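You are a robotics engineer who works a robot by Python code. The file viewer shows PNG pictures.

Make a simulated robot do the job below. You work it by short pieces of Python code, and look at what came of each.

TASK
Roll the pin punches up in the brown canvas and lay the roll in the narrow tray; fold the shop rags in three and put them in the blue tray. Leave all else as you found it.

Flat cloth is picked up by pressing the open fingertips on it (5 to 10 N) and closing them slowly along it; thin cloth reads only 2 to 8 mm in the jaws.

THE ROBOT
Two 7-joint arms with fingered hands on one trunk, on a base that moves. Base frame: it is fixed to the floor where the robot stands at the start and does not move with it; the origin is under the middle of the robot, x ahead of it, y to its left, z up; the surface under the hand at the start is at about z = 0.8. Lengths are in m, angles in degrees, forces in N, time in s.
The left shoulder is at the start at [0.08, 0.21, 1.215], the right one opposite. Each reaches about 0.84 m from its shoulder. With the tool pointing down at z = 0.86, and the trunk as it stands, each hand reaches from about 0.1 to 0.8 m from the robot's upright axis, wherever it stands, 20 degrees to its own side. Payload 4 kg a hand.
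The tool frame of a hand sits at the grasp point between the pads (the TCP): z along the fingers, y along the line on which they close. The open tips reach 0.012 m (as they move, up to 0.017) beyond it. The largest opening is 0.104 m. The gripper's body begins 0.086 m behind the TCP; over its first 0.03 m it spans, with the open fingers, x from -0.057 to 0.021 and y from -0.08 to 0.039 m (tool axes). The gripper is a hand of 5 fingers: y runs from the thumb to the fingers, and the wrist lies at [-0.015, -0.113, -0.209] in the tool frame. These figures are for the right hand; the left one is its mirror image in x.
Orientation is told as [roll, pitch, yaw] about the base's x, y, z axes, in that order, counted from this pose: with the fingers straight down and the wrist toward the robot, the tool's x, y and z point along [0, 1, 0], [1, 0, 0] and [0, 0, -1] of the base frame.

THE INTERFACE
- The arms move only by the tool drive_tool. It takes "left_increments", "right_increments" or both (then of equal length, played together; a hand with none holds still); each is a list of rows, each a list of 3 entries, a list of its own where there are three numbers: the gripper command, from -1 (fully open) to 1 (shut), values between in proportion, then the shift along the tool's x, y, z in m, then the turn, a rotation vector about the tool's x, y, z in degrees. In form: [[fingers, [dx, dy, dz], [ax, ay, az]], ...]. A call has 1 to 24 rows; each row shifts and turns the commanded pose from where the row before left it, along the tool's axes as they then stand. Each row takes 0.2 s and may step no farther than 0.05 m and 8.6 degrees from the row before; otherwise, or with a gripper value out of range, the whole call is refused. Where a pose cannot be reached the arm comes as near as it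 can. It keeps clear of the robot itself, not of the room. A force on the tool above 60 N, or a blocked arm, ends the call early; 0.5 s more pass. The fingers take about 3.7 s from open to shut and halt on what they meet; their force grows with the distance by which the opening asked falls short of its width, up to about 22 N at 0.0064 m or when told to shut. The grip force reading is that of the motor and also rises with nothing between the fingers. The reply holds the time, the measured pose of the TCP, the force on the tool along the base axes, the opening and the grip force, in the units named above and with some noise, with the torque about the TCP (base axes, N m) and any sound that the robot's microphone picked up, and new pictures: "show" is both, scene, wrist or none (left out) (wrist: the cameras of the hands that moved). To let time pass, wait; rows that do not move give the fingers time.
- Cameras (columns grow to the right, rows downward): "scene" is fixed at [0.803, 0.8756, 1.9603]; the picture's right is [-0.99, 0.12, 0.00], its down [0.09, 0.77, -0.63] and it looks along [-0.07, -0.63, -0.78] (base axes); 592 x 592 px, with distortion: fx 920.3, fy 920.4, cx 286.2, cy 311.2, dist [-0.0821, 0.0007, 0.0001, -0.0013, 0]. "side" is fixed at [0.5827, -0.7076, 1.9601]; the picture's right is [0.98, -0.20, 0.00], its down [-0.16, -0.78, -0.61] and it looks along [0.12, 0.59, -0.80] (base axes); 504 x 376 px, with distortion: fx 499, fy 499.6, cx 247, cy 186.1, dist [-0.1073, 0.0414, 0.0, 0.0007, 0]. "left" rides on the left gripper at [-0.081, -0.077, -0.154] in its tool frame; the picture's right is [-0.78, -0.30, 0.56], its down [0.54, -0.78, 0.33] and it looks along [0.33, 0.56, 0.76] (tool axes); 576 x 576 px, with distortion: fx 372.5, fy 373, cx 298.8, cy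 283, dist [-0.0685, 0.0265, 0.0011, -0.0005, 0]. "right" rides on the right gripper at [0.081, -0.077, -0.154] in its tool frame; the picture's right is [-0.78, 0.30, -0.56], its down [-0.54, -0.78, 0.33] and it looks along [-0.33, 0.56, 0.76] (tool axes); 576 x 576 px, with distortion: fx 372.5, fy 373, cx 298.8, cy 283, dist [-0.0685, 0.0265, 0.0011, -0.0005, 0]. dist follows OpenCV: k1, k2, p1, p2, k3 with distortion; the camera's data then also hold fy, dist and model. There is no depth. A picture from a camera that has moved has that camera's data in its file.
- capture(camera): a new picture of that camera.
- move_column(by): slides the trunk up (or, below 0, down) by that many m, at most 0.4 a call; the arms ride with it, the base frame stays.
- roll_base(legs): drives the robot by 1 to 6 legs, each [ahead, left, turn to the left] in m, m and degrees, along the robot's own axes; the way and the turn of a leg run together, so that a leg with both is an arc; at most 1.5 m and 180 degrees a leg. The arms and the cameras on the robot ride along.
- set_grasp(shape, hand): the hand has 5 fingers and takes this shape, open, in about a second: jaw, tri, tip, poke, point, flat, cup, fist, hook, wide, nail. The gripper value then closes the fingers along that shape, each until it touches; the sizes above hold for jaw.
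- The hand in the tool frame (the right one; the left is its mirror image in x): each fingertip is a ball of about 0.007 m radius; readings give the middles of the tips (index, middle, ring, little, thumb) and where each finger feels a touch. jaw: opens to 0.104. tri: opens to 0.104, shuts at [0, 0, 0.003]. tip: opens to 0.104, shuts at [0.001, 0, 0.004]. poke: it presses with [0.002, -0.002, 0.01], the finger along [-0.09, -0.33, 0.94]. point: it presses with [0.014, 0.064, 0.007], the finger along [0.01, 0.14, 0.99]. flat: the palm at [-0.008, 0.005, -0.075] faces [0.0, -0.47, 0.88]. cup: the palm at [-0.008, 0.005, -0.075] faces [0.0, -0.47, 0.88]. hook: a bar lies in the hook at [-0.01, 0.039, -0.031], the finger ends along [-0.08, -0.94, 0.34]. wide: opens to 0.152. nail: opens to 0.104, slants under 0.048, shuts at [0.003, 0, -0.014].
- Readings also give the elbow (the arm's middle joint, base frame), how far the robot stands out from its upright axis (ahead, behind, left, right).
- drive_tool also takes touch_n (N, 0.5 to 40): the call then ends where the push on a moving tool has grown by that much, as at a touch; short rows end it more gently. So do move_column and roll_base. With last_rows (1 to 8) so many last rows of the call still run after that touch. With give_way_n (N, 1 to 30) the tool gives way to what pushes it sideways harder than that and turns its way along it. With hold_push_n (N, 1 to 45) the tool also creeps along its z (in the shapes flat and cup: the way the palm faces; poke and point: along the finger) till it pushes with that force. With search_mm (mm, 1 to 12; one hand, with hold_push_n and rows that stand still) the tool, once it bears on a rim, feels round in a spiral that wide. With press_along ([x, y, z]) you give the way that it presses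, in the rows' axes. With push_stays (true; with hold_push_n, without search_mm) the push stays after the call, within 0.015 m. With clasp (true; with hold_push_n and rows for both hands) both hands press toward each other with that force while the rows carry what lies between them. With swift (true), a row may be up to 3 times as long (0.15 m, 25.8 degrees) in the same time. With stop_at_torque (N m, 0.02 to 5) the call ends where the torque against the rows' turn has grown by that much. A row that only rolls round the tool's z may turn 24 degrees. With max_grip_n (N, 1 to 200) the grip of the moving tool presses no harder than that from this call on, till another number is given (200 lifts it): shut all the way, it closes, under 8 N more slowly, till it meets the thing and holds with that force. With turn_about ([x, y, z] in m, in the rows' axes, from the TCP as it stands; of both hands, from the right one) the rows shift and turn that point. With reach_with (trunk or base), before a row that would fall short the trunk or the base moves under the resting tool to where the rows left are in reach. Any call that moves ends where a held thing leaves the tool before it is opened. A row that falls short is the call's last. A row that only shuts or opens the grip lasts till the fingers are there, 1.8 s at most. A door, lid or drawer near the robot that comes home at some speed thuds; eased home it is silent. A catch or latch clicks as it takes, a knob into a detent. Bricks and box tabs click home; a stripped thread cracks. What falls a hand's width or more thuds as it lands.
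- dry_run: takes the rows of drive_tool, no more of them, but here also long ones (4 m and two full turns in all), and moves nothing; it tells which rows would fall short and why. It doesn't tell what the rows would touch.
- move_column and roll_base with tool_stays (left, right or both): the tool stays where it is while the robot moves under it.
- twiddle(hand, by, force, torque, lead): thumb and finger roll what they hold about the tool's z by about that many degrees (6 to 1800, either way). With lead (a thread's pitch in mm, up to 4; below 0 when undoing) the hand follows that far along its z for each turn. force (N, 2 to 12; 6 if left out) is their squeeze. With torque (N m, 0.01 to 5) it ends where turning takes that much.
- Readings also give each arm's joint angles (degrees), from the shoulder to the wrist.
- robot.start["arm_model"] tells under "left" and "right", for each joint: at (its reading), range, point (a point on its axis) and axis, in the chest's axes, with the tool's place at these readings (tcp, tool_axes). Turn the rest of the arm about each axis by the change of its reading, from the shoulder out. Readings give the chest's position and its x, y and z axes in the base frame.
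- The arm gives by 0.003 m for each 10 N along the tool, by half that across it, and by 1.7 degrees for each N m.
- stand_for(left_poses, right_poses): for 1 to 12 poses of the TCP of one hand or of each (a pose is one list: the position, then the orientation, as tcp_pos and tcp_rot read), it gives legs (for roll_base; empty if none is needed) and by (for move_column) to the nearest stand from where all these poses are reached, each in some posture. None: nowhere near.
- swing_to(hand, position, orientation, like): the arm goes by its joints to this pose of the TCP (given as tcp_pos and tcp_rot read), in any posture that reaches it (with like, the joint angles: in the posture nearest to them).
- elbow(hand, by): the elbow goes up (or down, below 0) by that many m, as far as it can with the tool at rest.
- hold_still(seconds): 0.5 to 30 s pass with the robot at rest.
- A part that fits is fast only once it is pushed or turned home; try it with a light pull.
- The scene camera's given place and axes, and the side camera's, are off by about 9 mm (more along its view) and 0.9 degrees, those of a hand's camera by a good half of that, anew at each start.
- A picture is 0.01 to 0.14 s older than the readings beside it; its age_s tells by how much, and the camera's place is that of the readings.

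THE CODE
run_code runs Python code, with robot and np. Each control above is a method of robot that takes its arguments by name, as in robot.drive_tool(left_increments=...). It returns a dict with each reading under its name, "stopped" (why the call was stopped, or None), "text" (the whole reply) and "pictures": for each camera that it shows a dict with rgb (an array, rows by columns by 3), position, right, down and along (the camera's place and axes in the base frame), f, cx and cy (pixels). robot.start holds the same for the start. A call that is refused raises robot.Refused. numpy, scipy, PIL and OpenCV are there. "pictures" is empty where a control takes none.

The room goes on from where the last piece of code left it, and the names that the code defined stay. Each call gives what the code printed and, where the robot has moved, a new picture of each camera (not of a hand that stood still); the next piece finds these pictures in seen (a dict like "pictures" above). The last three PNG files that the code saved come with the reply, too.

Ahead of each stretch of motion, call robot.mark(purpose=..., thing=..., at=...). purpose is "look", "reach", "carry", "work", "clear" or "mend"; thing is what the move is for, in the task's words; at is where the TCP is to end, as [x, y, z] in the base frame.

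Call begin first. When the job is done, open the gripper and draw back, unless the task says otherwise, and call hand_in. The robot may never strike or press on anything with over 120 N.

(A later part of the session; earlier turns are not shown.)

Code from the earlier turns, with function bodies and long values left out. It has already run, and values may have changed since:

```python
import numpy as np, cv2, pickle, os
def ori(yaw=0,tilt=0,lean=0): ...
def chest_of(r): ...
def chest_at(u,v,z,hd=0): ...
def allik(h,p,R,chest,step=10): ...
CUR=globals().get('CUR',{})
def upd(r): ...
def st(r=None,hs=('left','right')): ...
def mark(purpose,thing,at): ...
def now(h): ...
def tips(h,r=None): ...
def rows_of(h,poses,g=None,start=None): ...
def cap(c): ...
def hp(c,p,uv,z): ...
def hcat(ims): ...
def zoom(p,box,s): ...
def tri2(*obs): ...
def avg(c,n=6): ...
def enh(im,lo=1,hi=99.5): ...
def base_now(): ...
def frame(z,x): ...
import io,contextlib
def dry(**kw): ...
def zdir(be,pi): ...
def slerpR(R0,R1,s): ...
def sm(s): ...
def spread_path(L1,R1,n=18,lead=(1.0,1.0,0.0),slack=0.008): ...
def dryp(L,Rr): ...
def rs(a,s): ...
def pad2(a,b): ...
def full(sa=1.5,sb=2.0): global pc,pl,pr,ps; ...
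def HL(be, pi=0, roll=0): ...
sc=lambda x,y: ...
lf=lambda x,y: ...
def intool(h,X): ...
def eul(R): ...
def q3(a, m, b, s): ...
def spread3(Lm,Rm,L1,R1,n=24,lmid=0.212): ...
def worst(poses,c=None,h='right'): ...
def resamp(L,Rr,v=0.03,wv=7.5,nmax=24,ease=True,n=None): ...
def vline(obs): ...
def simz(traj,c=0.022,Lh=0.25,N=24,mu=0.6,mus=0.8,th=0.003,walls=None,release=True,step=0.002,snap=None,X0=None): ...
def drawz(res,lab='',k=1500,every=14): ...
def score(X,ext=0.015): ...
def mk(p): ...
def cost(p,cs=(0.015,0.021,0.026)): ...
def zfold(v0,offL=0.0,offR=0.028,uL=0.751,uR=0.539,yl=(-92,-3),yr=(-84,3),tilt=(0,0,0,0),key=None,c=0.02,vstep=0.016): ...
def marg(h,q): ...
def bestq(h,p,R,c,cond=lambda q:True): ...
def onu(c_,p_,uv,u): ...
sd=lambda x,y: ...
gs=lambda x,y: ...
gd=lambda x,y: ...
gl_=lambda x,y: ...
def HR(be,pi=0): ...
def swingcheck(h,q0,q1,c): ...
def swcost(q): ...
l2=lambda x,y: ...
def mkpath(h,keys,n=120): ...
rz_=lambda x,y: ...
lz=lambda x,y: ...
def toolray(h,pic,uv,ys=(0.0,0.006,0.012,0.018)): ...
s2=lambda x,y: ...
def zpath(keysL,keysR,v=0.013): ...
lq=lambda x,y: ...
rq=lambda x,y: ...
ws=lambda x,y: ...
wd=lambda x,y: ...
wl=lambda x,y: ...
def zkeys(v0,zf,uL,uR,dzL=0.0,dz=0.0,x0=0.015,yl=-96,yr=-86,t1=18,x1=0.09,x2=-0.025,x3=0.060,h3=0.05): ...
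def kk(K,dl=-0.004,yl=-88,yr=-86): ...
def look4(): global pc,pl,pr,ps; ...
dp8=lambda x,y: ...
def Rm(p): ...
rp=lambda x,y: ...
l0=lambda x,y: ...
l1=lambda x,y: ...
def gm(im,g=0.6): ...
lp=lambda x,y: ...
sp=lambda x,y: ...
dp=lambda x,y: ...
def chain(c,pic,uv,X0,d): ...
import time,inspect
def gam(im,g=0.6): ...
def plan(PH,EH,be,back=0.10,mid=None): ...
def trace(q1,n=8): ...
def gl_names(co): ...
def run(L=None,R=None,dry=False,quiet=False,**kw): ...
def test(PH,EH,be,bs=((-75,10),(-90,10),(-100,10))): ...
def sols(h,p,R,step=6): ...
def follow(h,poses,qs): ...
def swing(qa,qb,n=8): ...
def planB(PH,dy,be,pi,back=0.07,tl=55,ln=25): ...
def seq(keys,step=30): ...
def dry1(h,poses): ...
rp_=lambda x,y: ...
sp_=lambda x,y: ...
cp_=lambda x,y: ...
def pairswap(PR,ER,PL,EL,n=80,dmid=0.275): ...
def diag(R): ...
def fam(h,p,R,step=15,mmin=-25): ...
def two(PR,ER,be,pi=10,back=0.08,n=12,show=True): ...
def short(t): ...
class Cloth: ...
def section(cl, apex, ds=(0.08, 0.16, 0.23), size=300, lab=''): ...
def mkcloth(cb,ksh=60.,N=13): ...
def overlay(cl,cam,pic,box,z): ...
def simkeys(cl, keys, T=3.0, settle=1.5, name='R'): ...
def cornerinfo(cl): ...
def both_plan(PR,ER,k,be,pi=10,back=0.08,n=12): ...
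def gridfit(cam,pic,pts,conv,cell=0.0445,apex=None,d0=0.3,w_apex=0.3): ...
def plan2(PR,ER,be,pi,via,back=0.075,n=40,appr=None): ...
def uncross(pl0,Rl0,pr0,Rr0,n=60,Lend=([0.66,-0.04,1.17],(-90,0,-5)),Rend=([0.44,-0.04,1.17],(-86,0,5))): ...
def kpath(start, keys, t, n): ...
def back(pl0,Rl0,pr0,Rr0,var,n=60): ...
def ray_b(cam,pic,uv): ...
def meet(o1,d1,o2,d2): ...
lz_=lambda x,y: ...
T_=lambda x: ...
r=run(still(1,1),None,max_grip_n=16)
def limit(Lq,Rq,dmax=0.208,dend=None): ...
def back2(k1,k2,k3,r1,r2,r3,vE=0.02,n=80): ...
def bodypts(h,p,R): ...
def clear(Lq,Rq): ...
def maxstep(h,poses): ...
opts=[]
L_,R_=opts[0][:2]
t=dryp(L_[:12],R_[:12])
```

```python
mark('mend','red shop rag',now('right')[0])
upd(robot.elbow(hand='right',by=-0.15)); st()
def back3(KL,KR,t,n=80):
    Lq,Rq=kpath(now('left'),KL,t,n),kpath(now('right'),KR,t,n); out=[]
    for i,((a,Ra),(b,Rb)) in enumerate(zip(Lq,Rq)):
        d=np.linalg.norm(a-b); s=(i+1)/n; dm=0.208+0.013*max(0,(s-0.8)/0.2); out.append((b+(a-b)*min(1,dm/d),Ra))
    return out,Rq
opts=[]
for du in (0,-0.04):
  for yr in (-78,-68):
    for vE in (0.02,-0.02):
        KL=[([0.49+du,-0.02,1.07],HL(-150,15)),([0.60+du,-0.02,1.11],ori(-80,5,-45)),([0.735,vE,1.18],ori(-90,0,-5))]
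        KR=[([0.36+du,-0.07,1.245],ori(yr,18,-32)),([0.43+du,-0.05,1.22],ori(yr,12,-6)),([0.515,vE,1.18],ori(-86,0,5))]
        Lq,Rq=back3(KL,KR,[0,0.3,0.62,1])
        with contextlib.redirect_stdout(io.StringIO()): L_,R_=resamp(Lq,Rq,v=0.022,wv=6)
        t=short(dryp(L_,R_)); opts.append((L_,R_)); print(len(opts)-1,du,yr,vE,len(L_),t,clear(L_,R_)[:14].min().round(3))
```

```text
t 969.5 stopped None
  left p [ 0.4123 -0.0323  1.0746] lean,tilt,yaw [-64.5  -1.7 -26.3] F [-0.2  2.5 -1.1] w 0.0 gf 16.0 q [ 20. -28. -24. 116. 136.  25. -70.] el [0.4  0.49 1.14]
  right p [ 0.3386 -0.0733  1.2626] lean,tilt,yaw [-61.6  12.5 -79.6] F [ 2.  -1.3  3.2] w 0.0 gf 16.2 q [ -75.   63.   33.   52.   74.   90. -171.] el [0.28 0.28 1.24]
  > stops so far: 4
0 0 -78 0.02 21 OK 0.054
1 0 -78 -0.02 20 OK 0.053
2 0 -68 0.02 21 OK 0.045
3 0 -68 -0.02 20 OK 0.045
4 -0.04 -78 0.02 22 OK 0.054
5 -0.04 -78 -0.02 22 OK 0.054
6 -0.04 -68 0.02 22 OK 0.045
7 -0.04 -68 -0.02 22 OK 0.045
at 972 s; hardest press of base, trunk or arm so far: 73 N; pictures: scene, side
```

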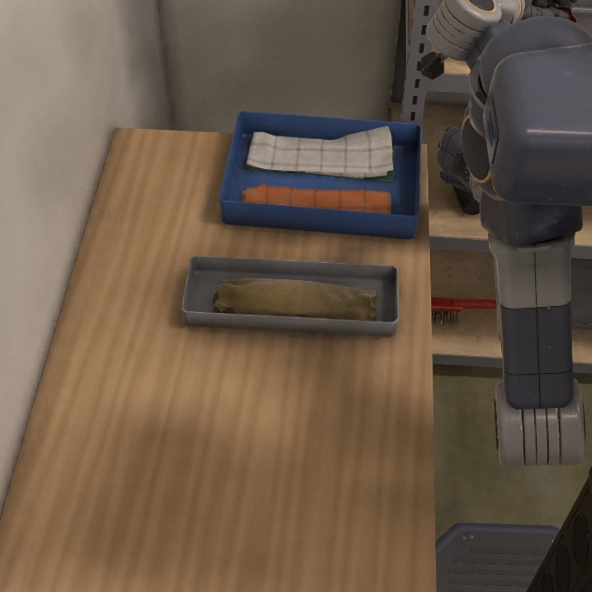

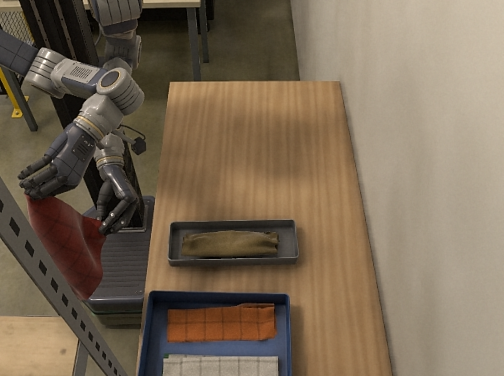

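```python
KL=[([0.47,-0.02,1.07],HL(-150,15)),([0.60,-0.015,1.11],ori(-80,5,-45)),([0.757,0.02,1.18],ori(-90,0,-5))]
KR=[([0.34,-0.07,1.245],ori(-78,18,-32)),([0.43,-0.04,1.22],ori(-78,12,-6)),([0.536,0.02,1.18],ori(-86,0,5))]
Lq,Rq=back3(KL,KR,[0,0.28,0.6,1]); L_,R_=resamp(Lq,Rq,v=0.022,wv=6); t=dryp(L_,R_); print(t,maxstep('left',L_),maxstep('right',R_),worst(R_).min().round(2)); assert t=='OK'
mark('carry','red shop rag',L_[-1][0])
r=run(rows_of('left',L_),rows_of('right',R_)); assert r['stopped'] is None
full()
```

```text
rows 22 load 0.98
OK (np.float64(0.022), np.float64(5.9)) (np.float64(0.017), np.float64(5.1)) 0.04
t 977.7 stopped None
  left p [0.757  0.021  1.1803] lean,tilt,yaw [ -4.8  -0.  -89.8] F [-1.1  1.4  0.7] w 0.0 gf 16.0 q [-83. -66. 116.  90.  79. -79. -16.] el [0.71 0.4  1.26]
  right p [0.5369 0.0203 1.1805] lean,tilt,yaw [  4.8   0.2 -86. ] F [-1.3 -2.6  1.5] w 0.0 gf 15.8 q [ -87.   70.   50.   57.  110.   78. -138.] el [0.31 0.34 1.28]
  > stops so far: 4
at 979 s; hardest press of base, trunk or arm so far: 73 N; pictures: scene, right, left, side, a.png, b.png
```

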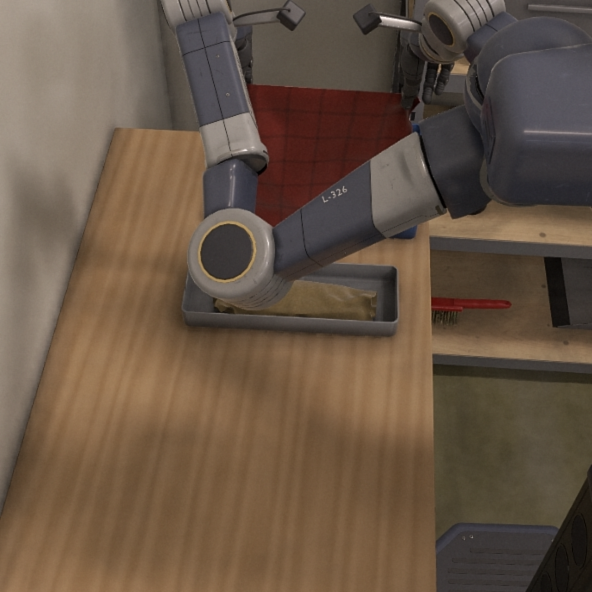

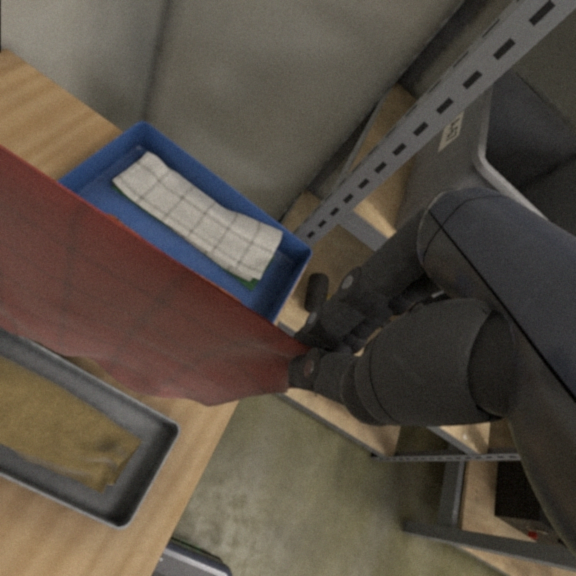

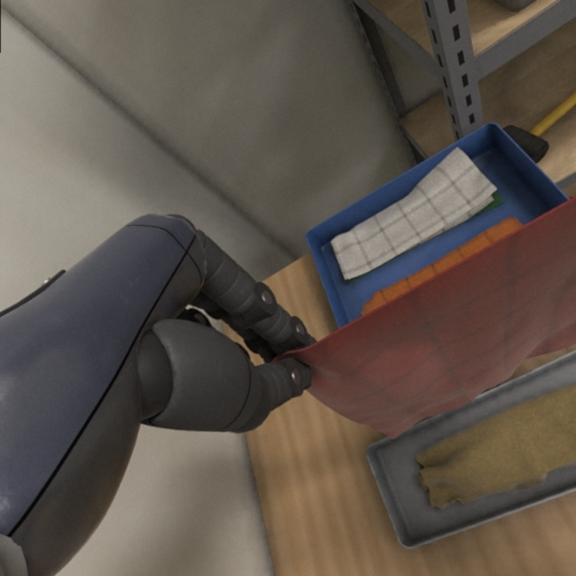

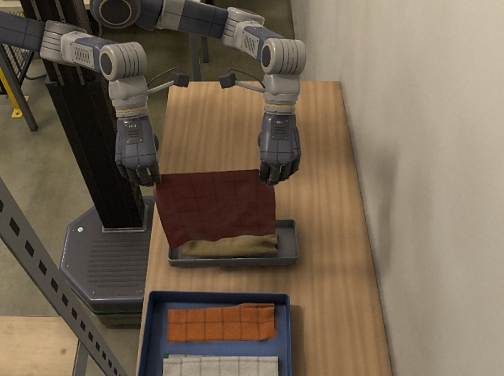

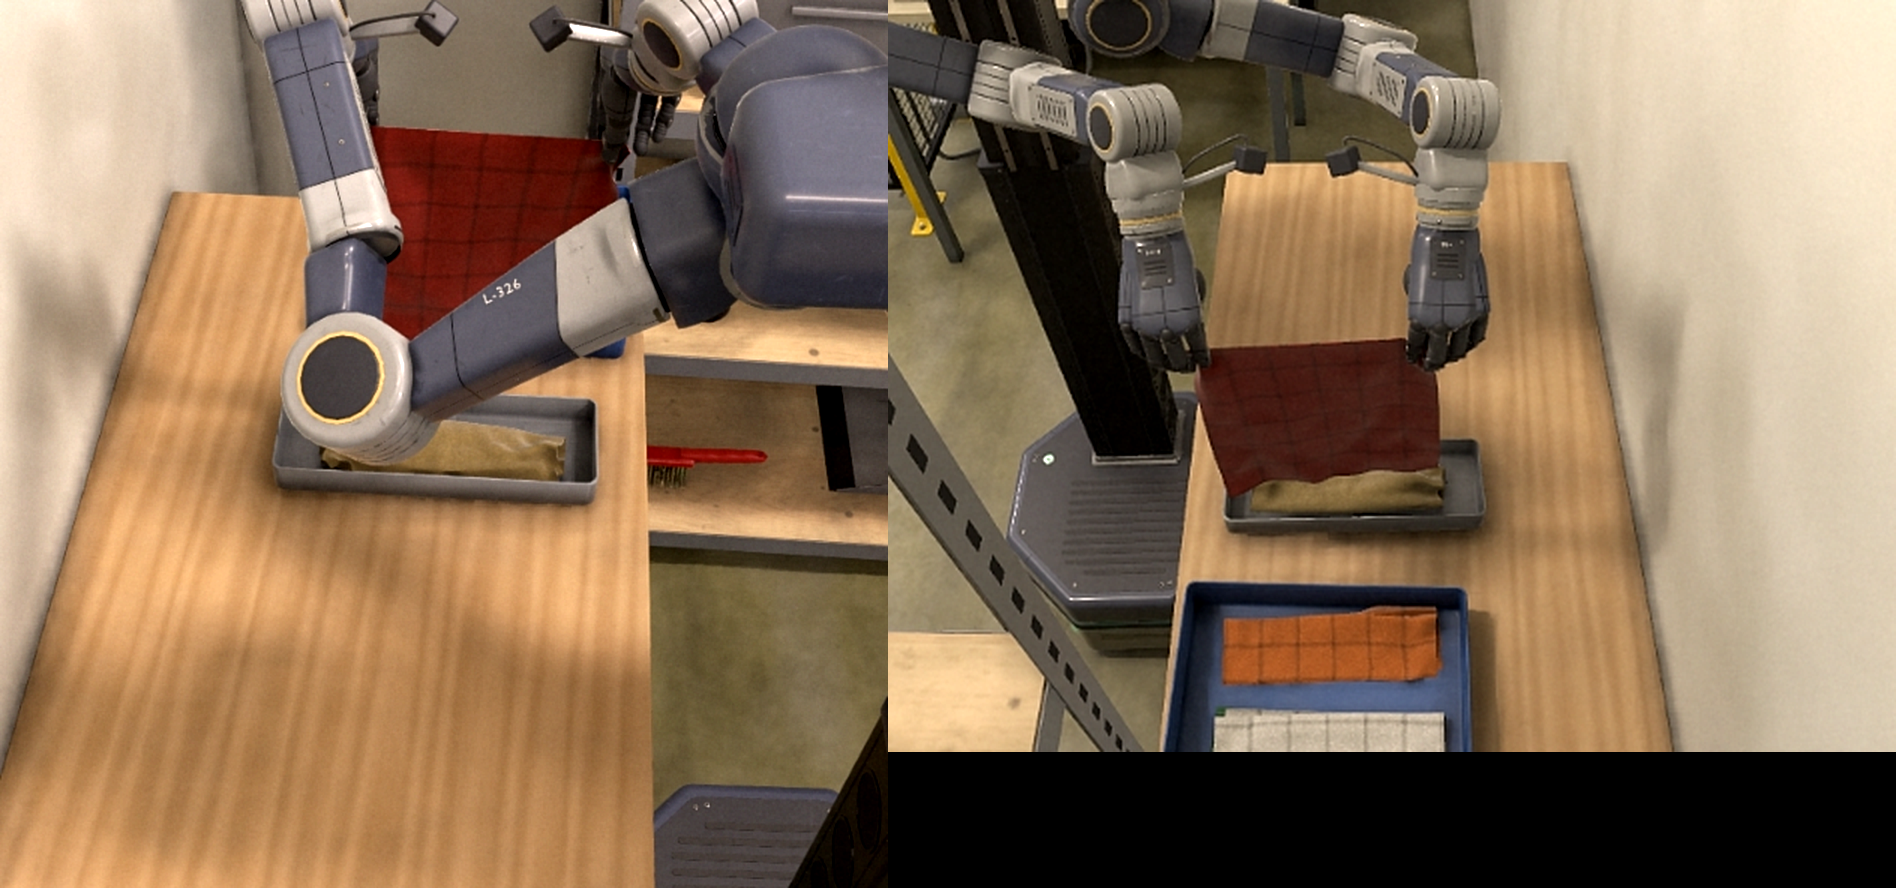

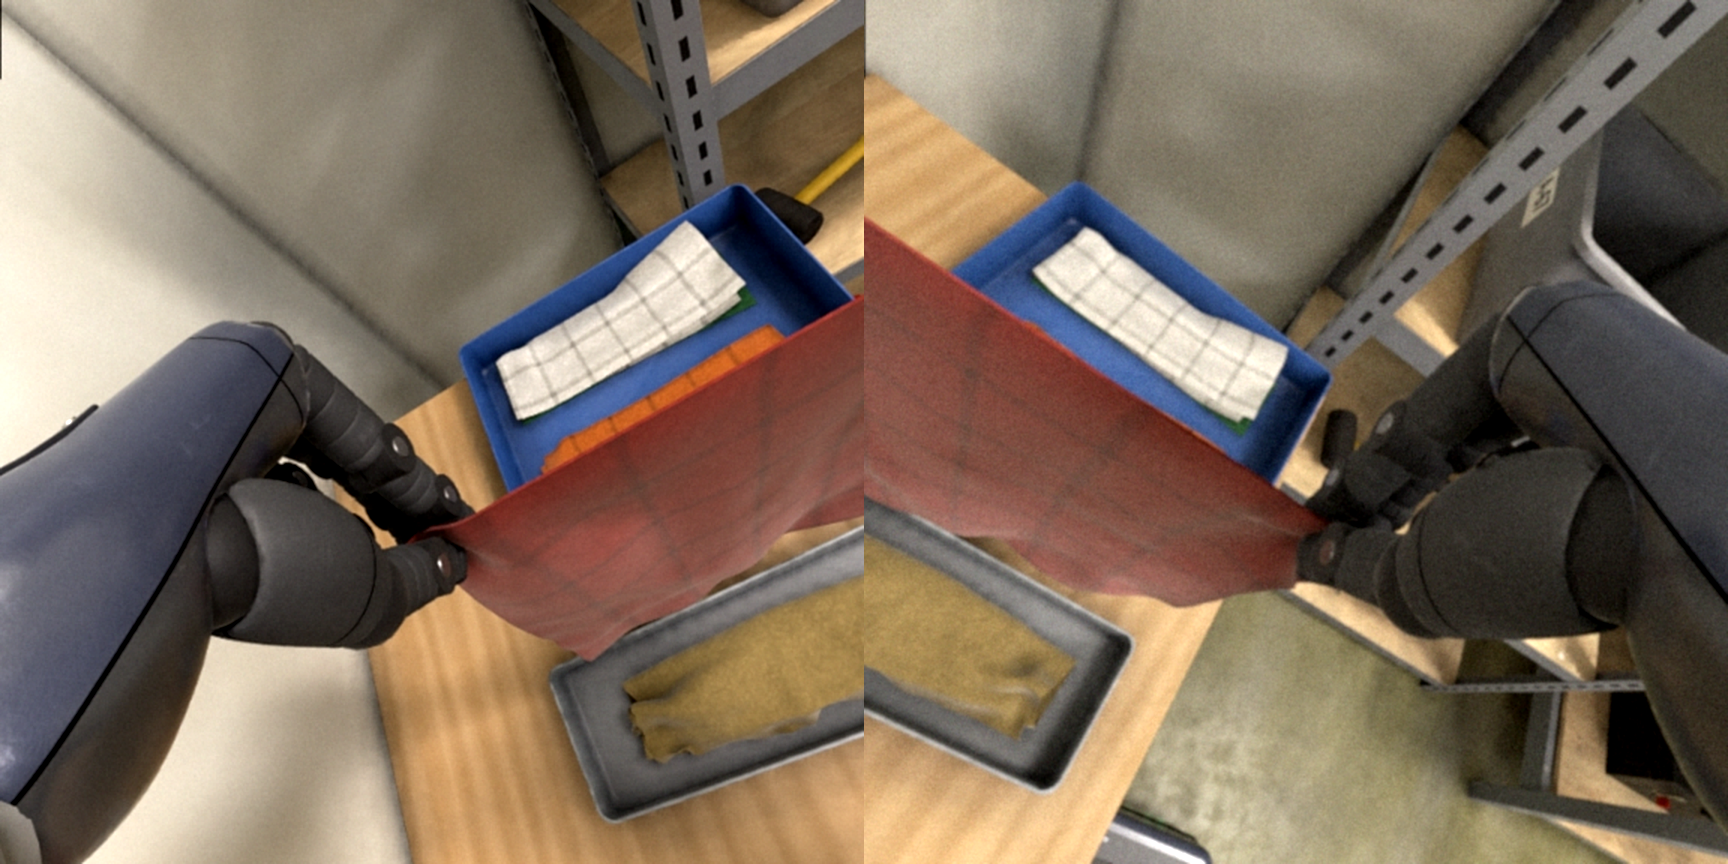

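```python
ps=avg('side',3); pl=avg('left',2); pr=avg('right',2)
gam(enh(zoom(ps,(140,160,300,270),9)),0.7).save('a.png')
hcat([gam(enh(zoom(pl,(280,290,576,470),3.1)),0.7),gam(enh(zoom(pr,(0,280,310,460),3.1)),0.7)]).save('b.png')
for bv in (0.28,0.25,0.22,0.19):
    for cz in (1.345,1.30):
        c_=chest_at(0.237,bv,cz,-89); o=[]
        for x,h,t in ((-0.012,0.30,0),(0.087,0.216,17),(0.089,0.172,18),(-0.025,0.08,0),(0.055,0.047,5)):
            o.append((round(bestq('right',np.array([0.538,-0.112-x,0.813+h]),ori(-86,t,5),c_,lambda q:q[5]>0 and q[4]>0)[0]),round(bestq('left',np.array([0.76,-0.112-x,0.813+h]),ori(-88,t,-5),c_,lambda q:q[1]<0 and q[5]<0)[0])))
        print(bv,cz,o)
```

```text
0.28 1.345 [(27, 12), (39, 17), (35, 20), (31, 30), (-99, 16)]
0.28 1.3 [(26, 7), (36, 16), (39, 17), (30, 27), (21, 18)]
0.25 1.345 [(25, 13), (35, 23), (38, 25), (26, 33), (14, 22)]
0.25 1.3 [(22, 8), (36, 20), (35, 23), (25, 30), (29, 24)]
0.22 1.345 [(22, 14), (34, 24), (35, 27), (26, 36), (22, 28)]
0.22 1.3 [(18, 9), (31, 21), (35, 24), (25, 34), (31, 30)]
0.19 1.345 [(17, 15), (32, 27), (33, 31), (22, 36), (28, 32)]
0.19 1.3 [(15, 11), (33, 21), (32, 27), (21, 34), (31, 32)]
at 979 s; hardest press of base, trunk or arm so far: 73 N; pictures: a.png, b.png
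```

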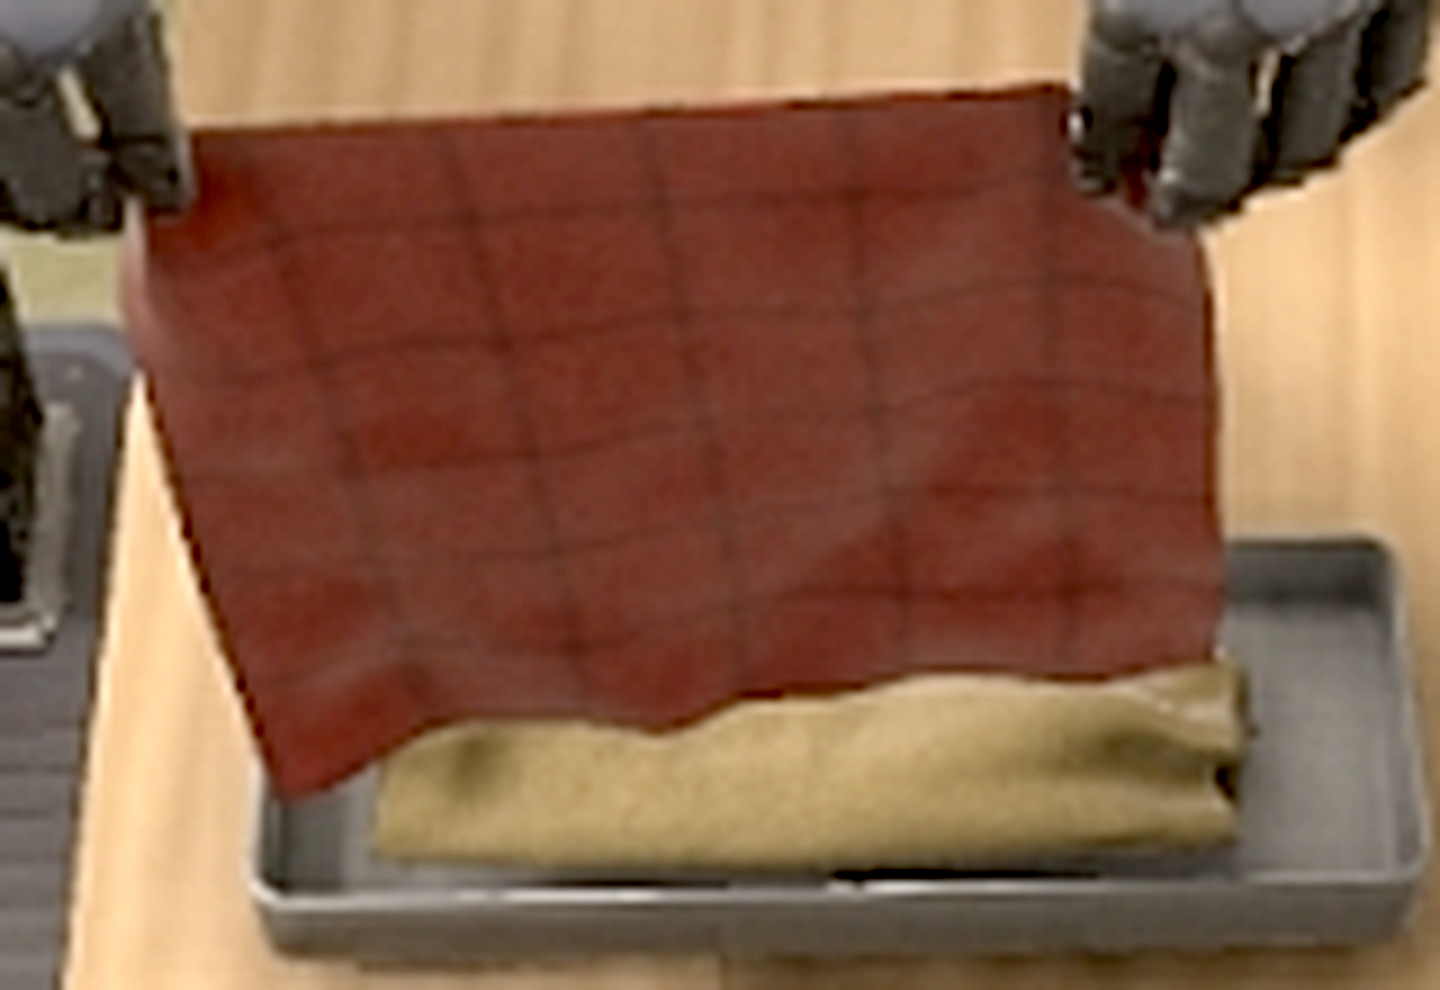

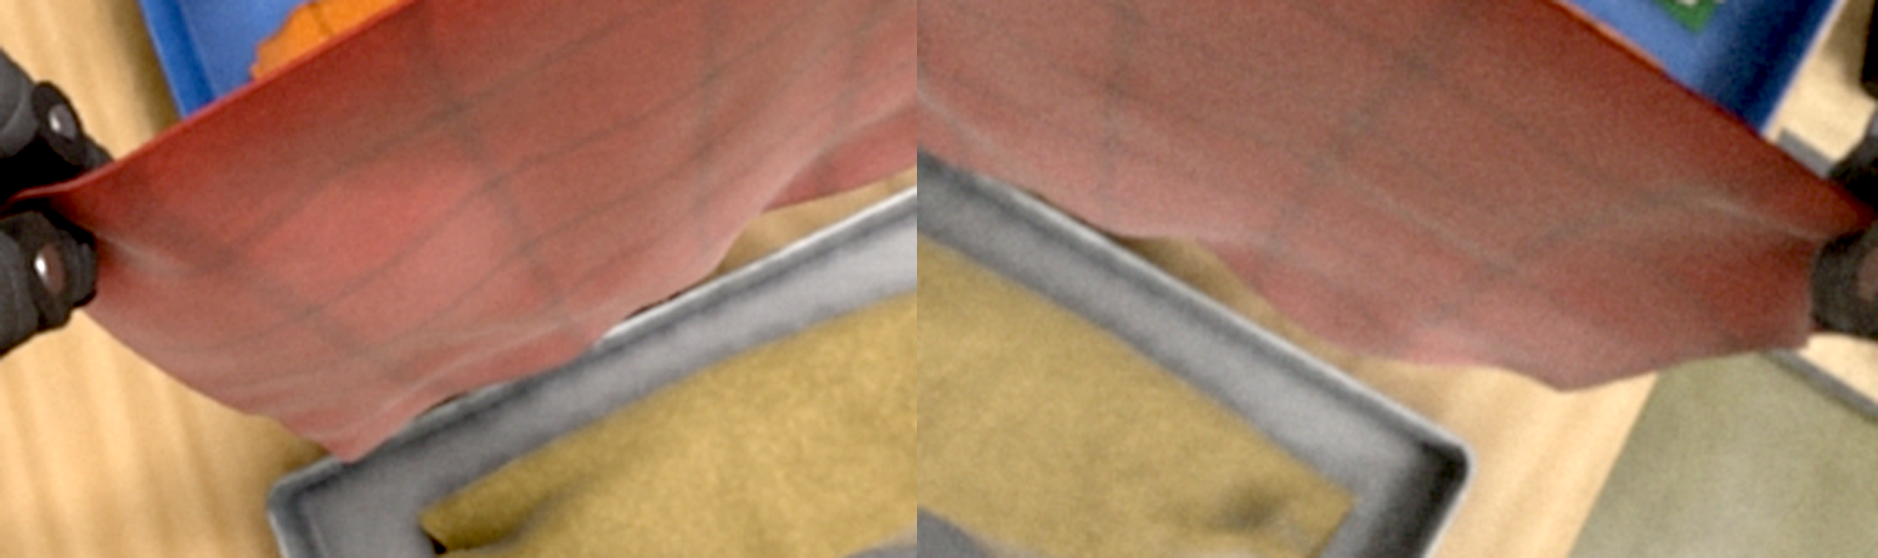

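```python
sp_=lambda x,y:(140+x/9,160+y/9); lp_=lambda x,y:(280+x/3.1,290+y/3.1); rp_=lambda x,y:((x-917)/3.1,280+y/3.1)
print('right corner',tri2(('side',ps,sp_(283,803)),('right',pr,rp_(1565,392))))
print('left corner',tri2(('side',ps,sp_(1215,662)),('left',pl,lp_(350,462))))
for a in ((283,803),(440,728),(580,722),(660,735),(745,700),(900,677),(1065,682),(1215,662)):
    print(a,hp('side',ps,sp_(*a),0.928).round(3))
for a in ((350,462),(430,408),(520,378),(600,340),(720,265),(765,212),(915,165)): print('l',a,hp('left',pl,lp_(*a),0.928).round(3))
for a in ((1565,392),(1480,366),(1370,362),(1280,315),(1200,243),(1110,232),(920,155)): print('r',a,hp('right',pr,rp_(*a),0.928).round(3))
print(tips('left'),tips('right'))
```

```text
right corner (array([0.5264, 0.0057, 0.9221]), [0.0117, 0.0117])
left corner (array([0.7909, 0.0384, 0.928 ]), [0.0005, 0.0005])
(283, 803) [0.539 0.    0.928]
(440, 728) [0.58  0.023 0.928]
(580, 722) [0.618 0.024 0.928]
(660, 735) [0.64  0.019 0.928]
(745, 700) [0.663 0.03  0.928]
(900, 677) [0.705 0.036 0.928]
(1065, 682) [0.749 0.033 0.928]
(1215, 662) [0.79  0.038 0.928]
l (350, 462) [0.791 0.038 0.928]
l (430, 408) [0.759 0.033 0.928]
l (520, 378) [0.728 0.036 0.928]
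l (600, 340) [0.7   0.036 0.928]
l (720, 265) [0.657 0.031 0.928]
l (765, 212) [0.638 0.022 0.928]
l (915, 165) [0.595 0.029 0.928]
r (1565, 392) [0.516 0.007 0.928]
r (1480, 366) [0.545 0.013 0.928]
r (1370, 362) [0.576 0.029 0.928]
r (1280, 315) [0.607 0.03  0.928]
r (1200, 243) [0.639 0.023 0.928]
r (1110, 232) [0.662 0.033 0.928]
r (920, 155) [0.716 0.04  0.928]
[[0.7509 0.0193 1.178 ]
 [0.7682 0.0172 1.1739]
 [0.7838 0.0208 1.1776]
 [0.8    0.0186 1.1887]
 [0.76   0.0263 1.1772]] [[0.5407 0.018  1.1764]
 [0.5264 0.0199 1.1757]
 [0.5083 0.0185 1.1782]
 [0.4941 0.0153 1.1883]
 [0.5354 0.0279 1.1771]]
at 979 s; hardest press of base, trunk or arm so far: 73 N; pictures: none, as the robot has not moved
```

```python
mark('carry','red shop rag',[0.757,-0.122,1.18])
r=robot.roll_base(legs=[[0.142,0,0]]); upd(r); st(); assert r['stopped'] is None
print(base_now()); look4()
```

```text
t 981.5 stopped None
  left p [ 0.7596 -0.1214  1.1798] lean,tilt,yaw [ -4.8  -0.  -89.8] F [-1.2  2.8  0.2] w 0.0 gf 16.4 q [-83. -66. 116.  90.  79. -79. -16.] el [0.71 0.26 1.26]
  right p [ 0.5396 -0.122   1.1804] lean,tilt,yaw [  5.3  -0.  -86. ] F [0.8 0.8 1.2] w 0.0 gf 15.9 q [ -87.   70.   50.   58.  110.   78. -138.] el [0.31 0.2  1.28]
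  > stops so far: 4
(array([0.2378, 0.2784]), -89.1)
at 984 s; hardest press of base, trunk or arm so far: 73 N; pictures: scene, right, left, side, a.png, b.png, c.png
```

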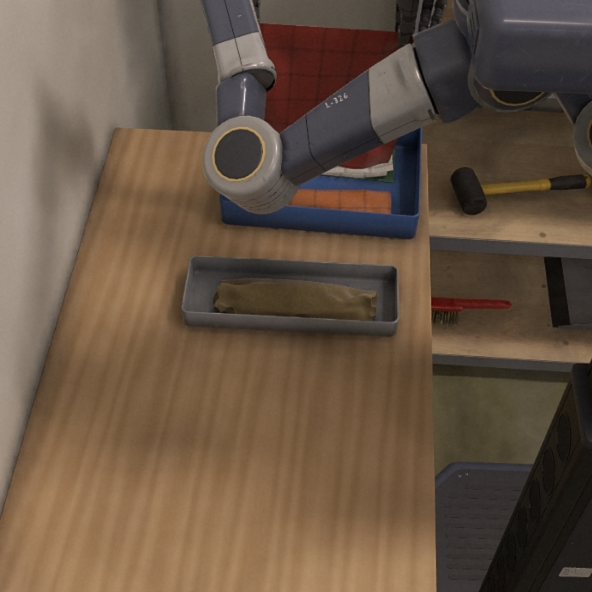

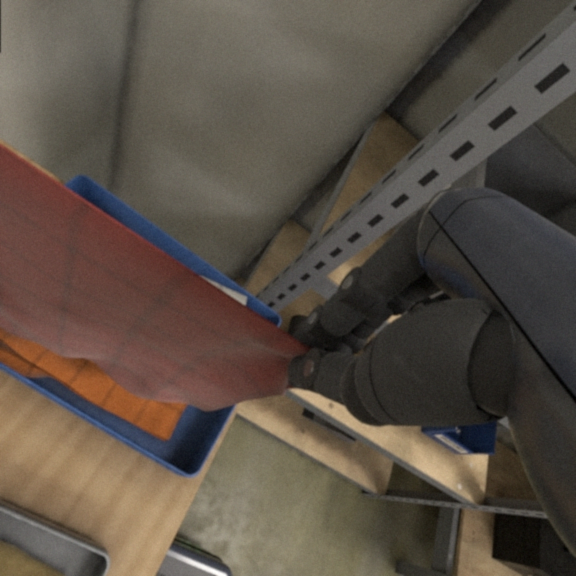

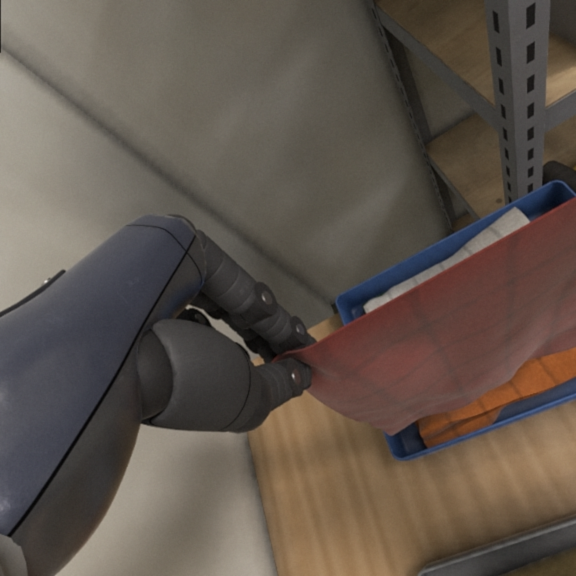

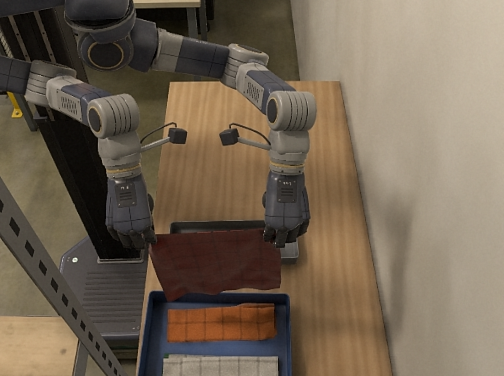

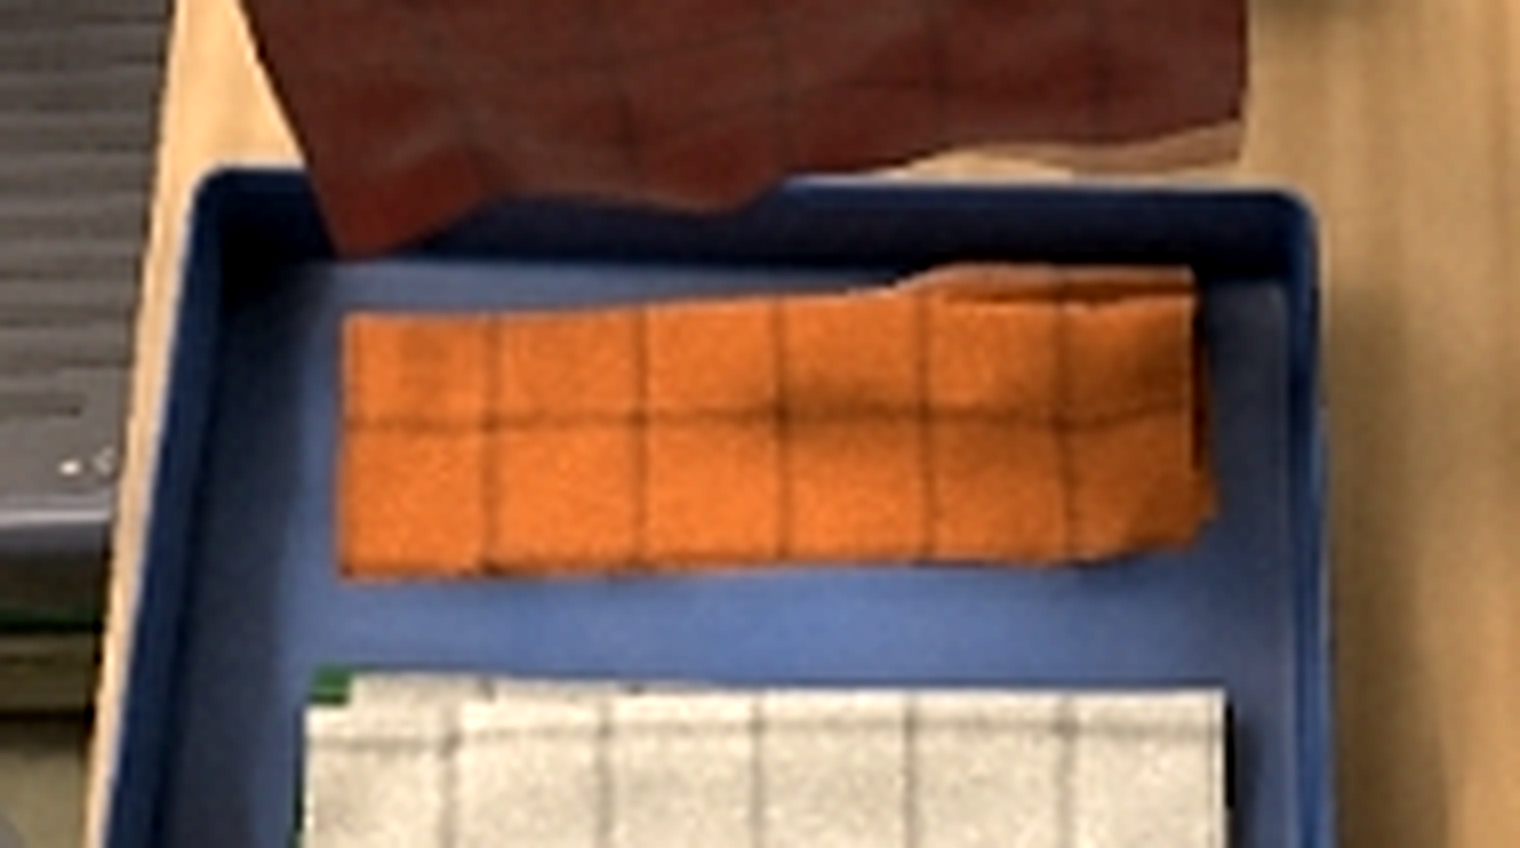

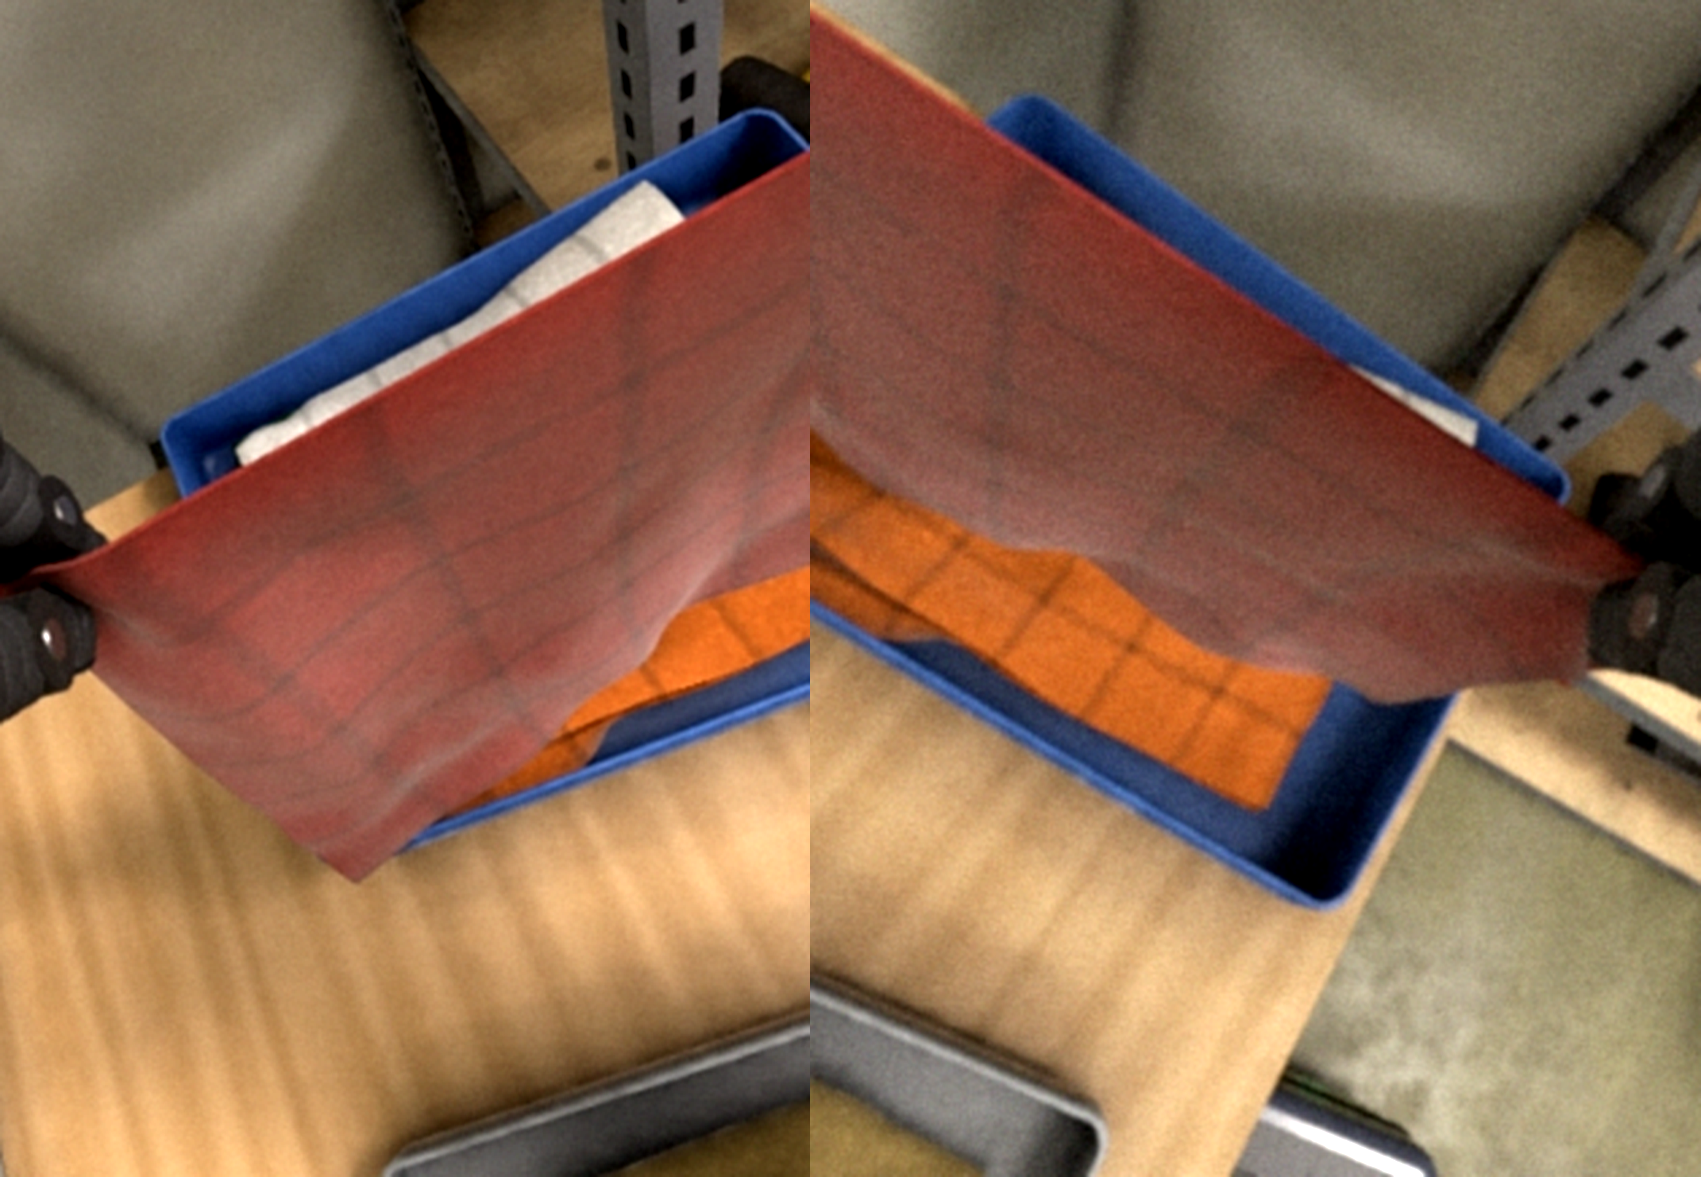

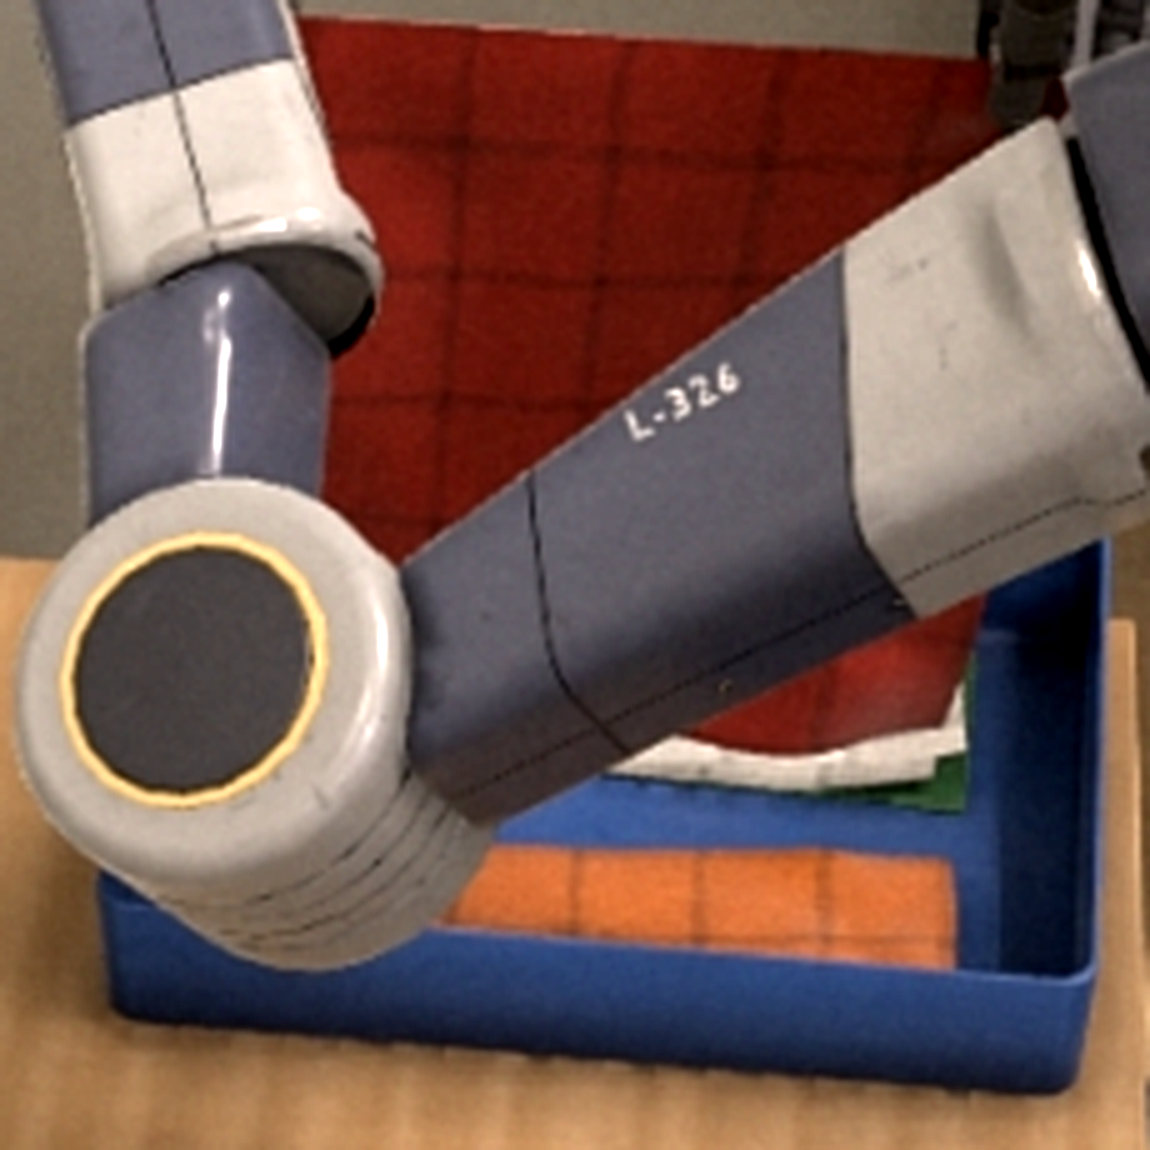

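```python
ims=[]
for i in range(3):
    pl=cap('left'); ims.append(enh(zoom(pl,(340,380,480,480),4.4))); time.sleep(0.25)
ps=avg('side',3); hcat(ims).save('a.png'); enh(zoom(ps,(125,250,315,340),8)).save('b.png')
```

```text
at 985 s; hardest press of base, trunk or arm so far: 73 N; pictures: a.png, b.png
```

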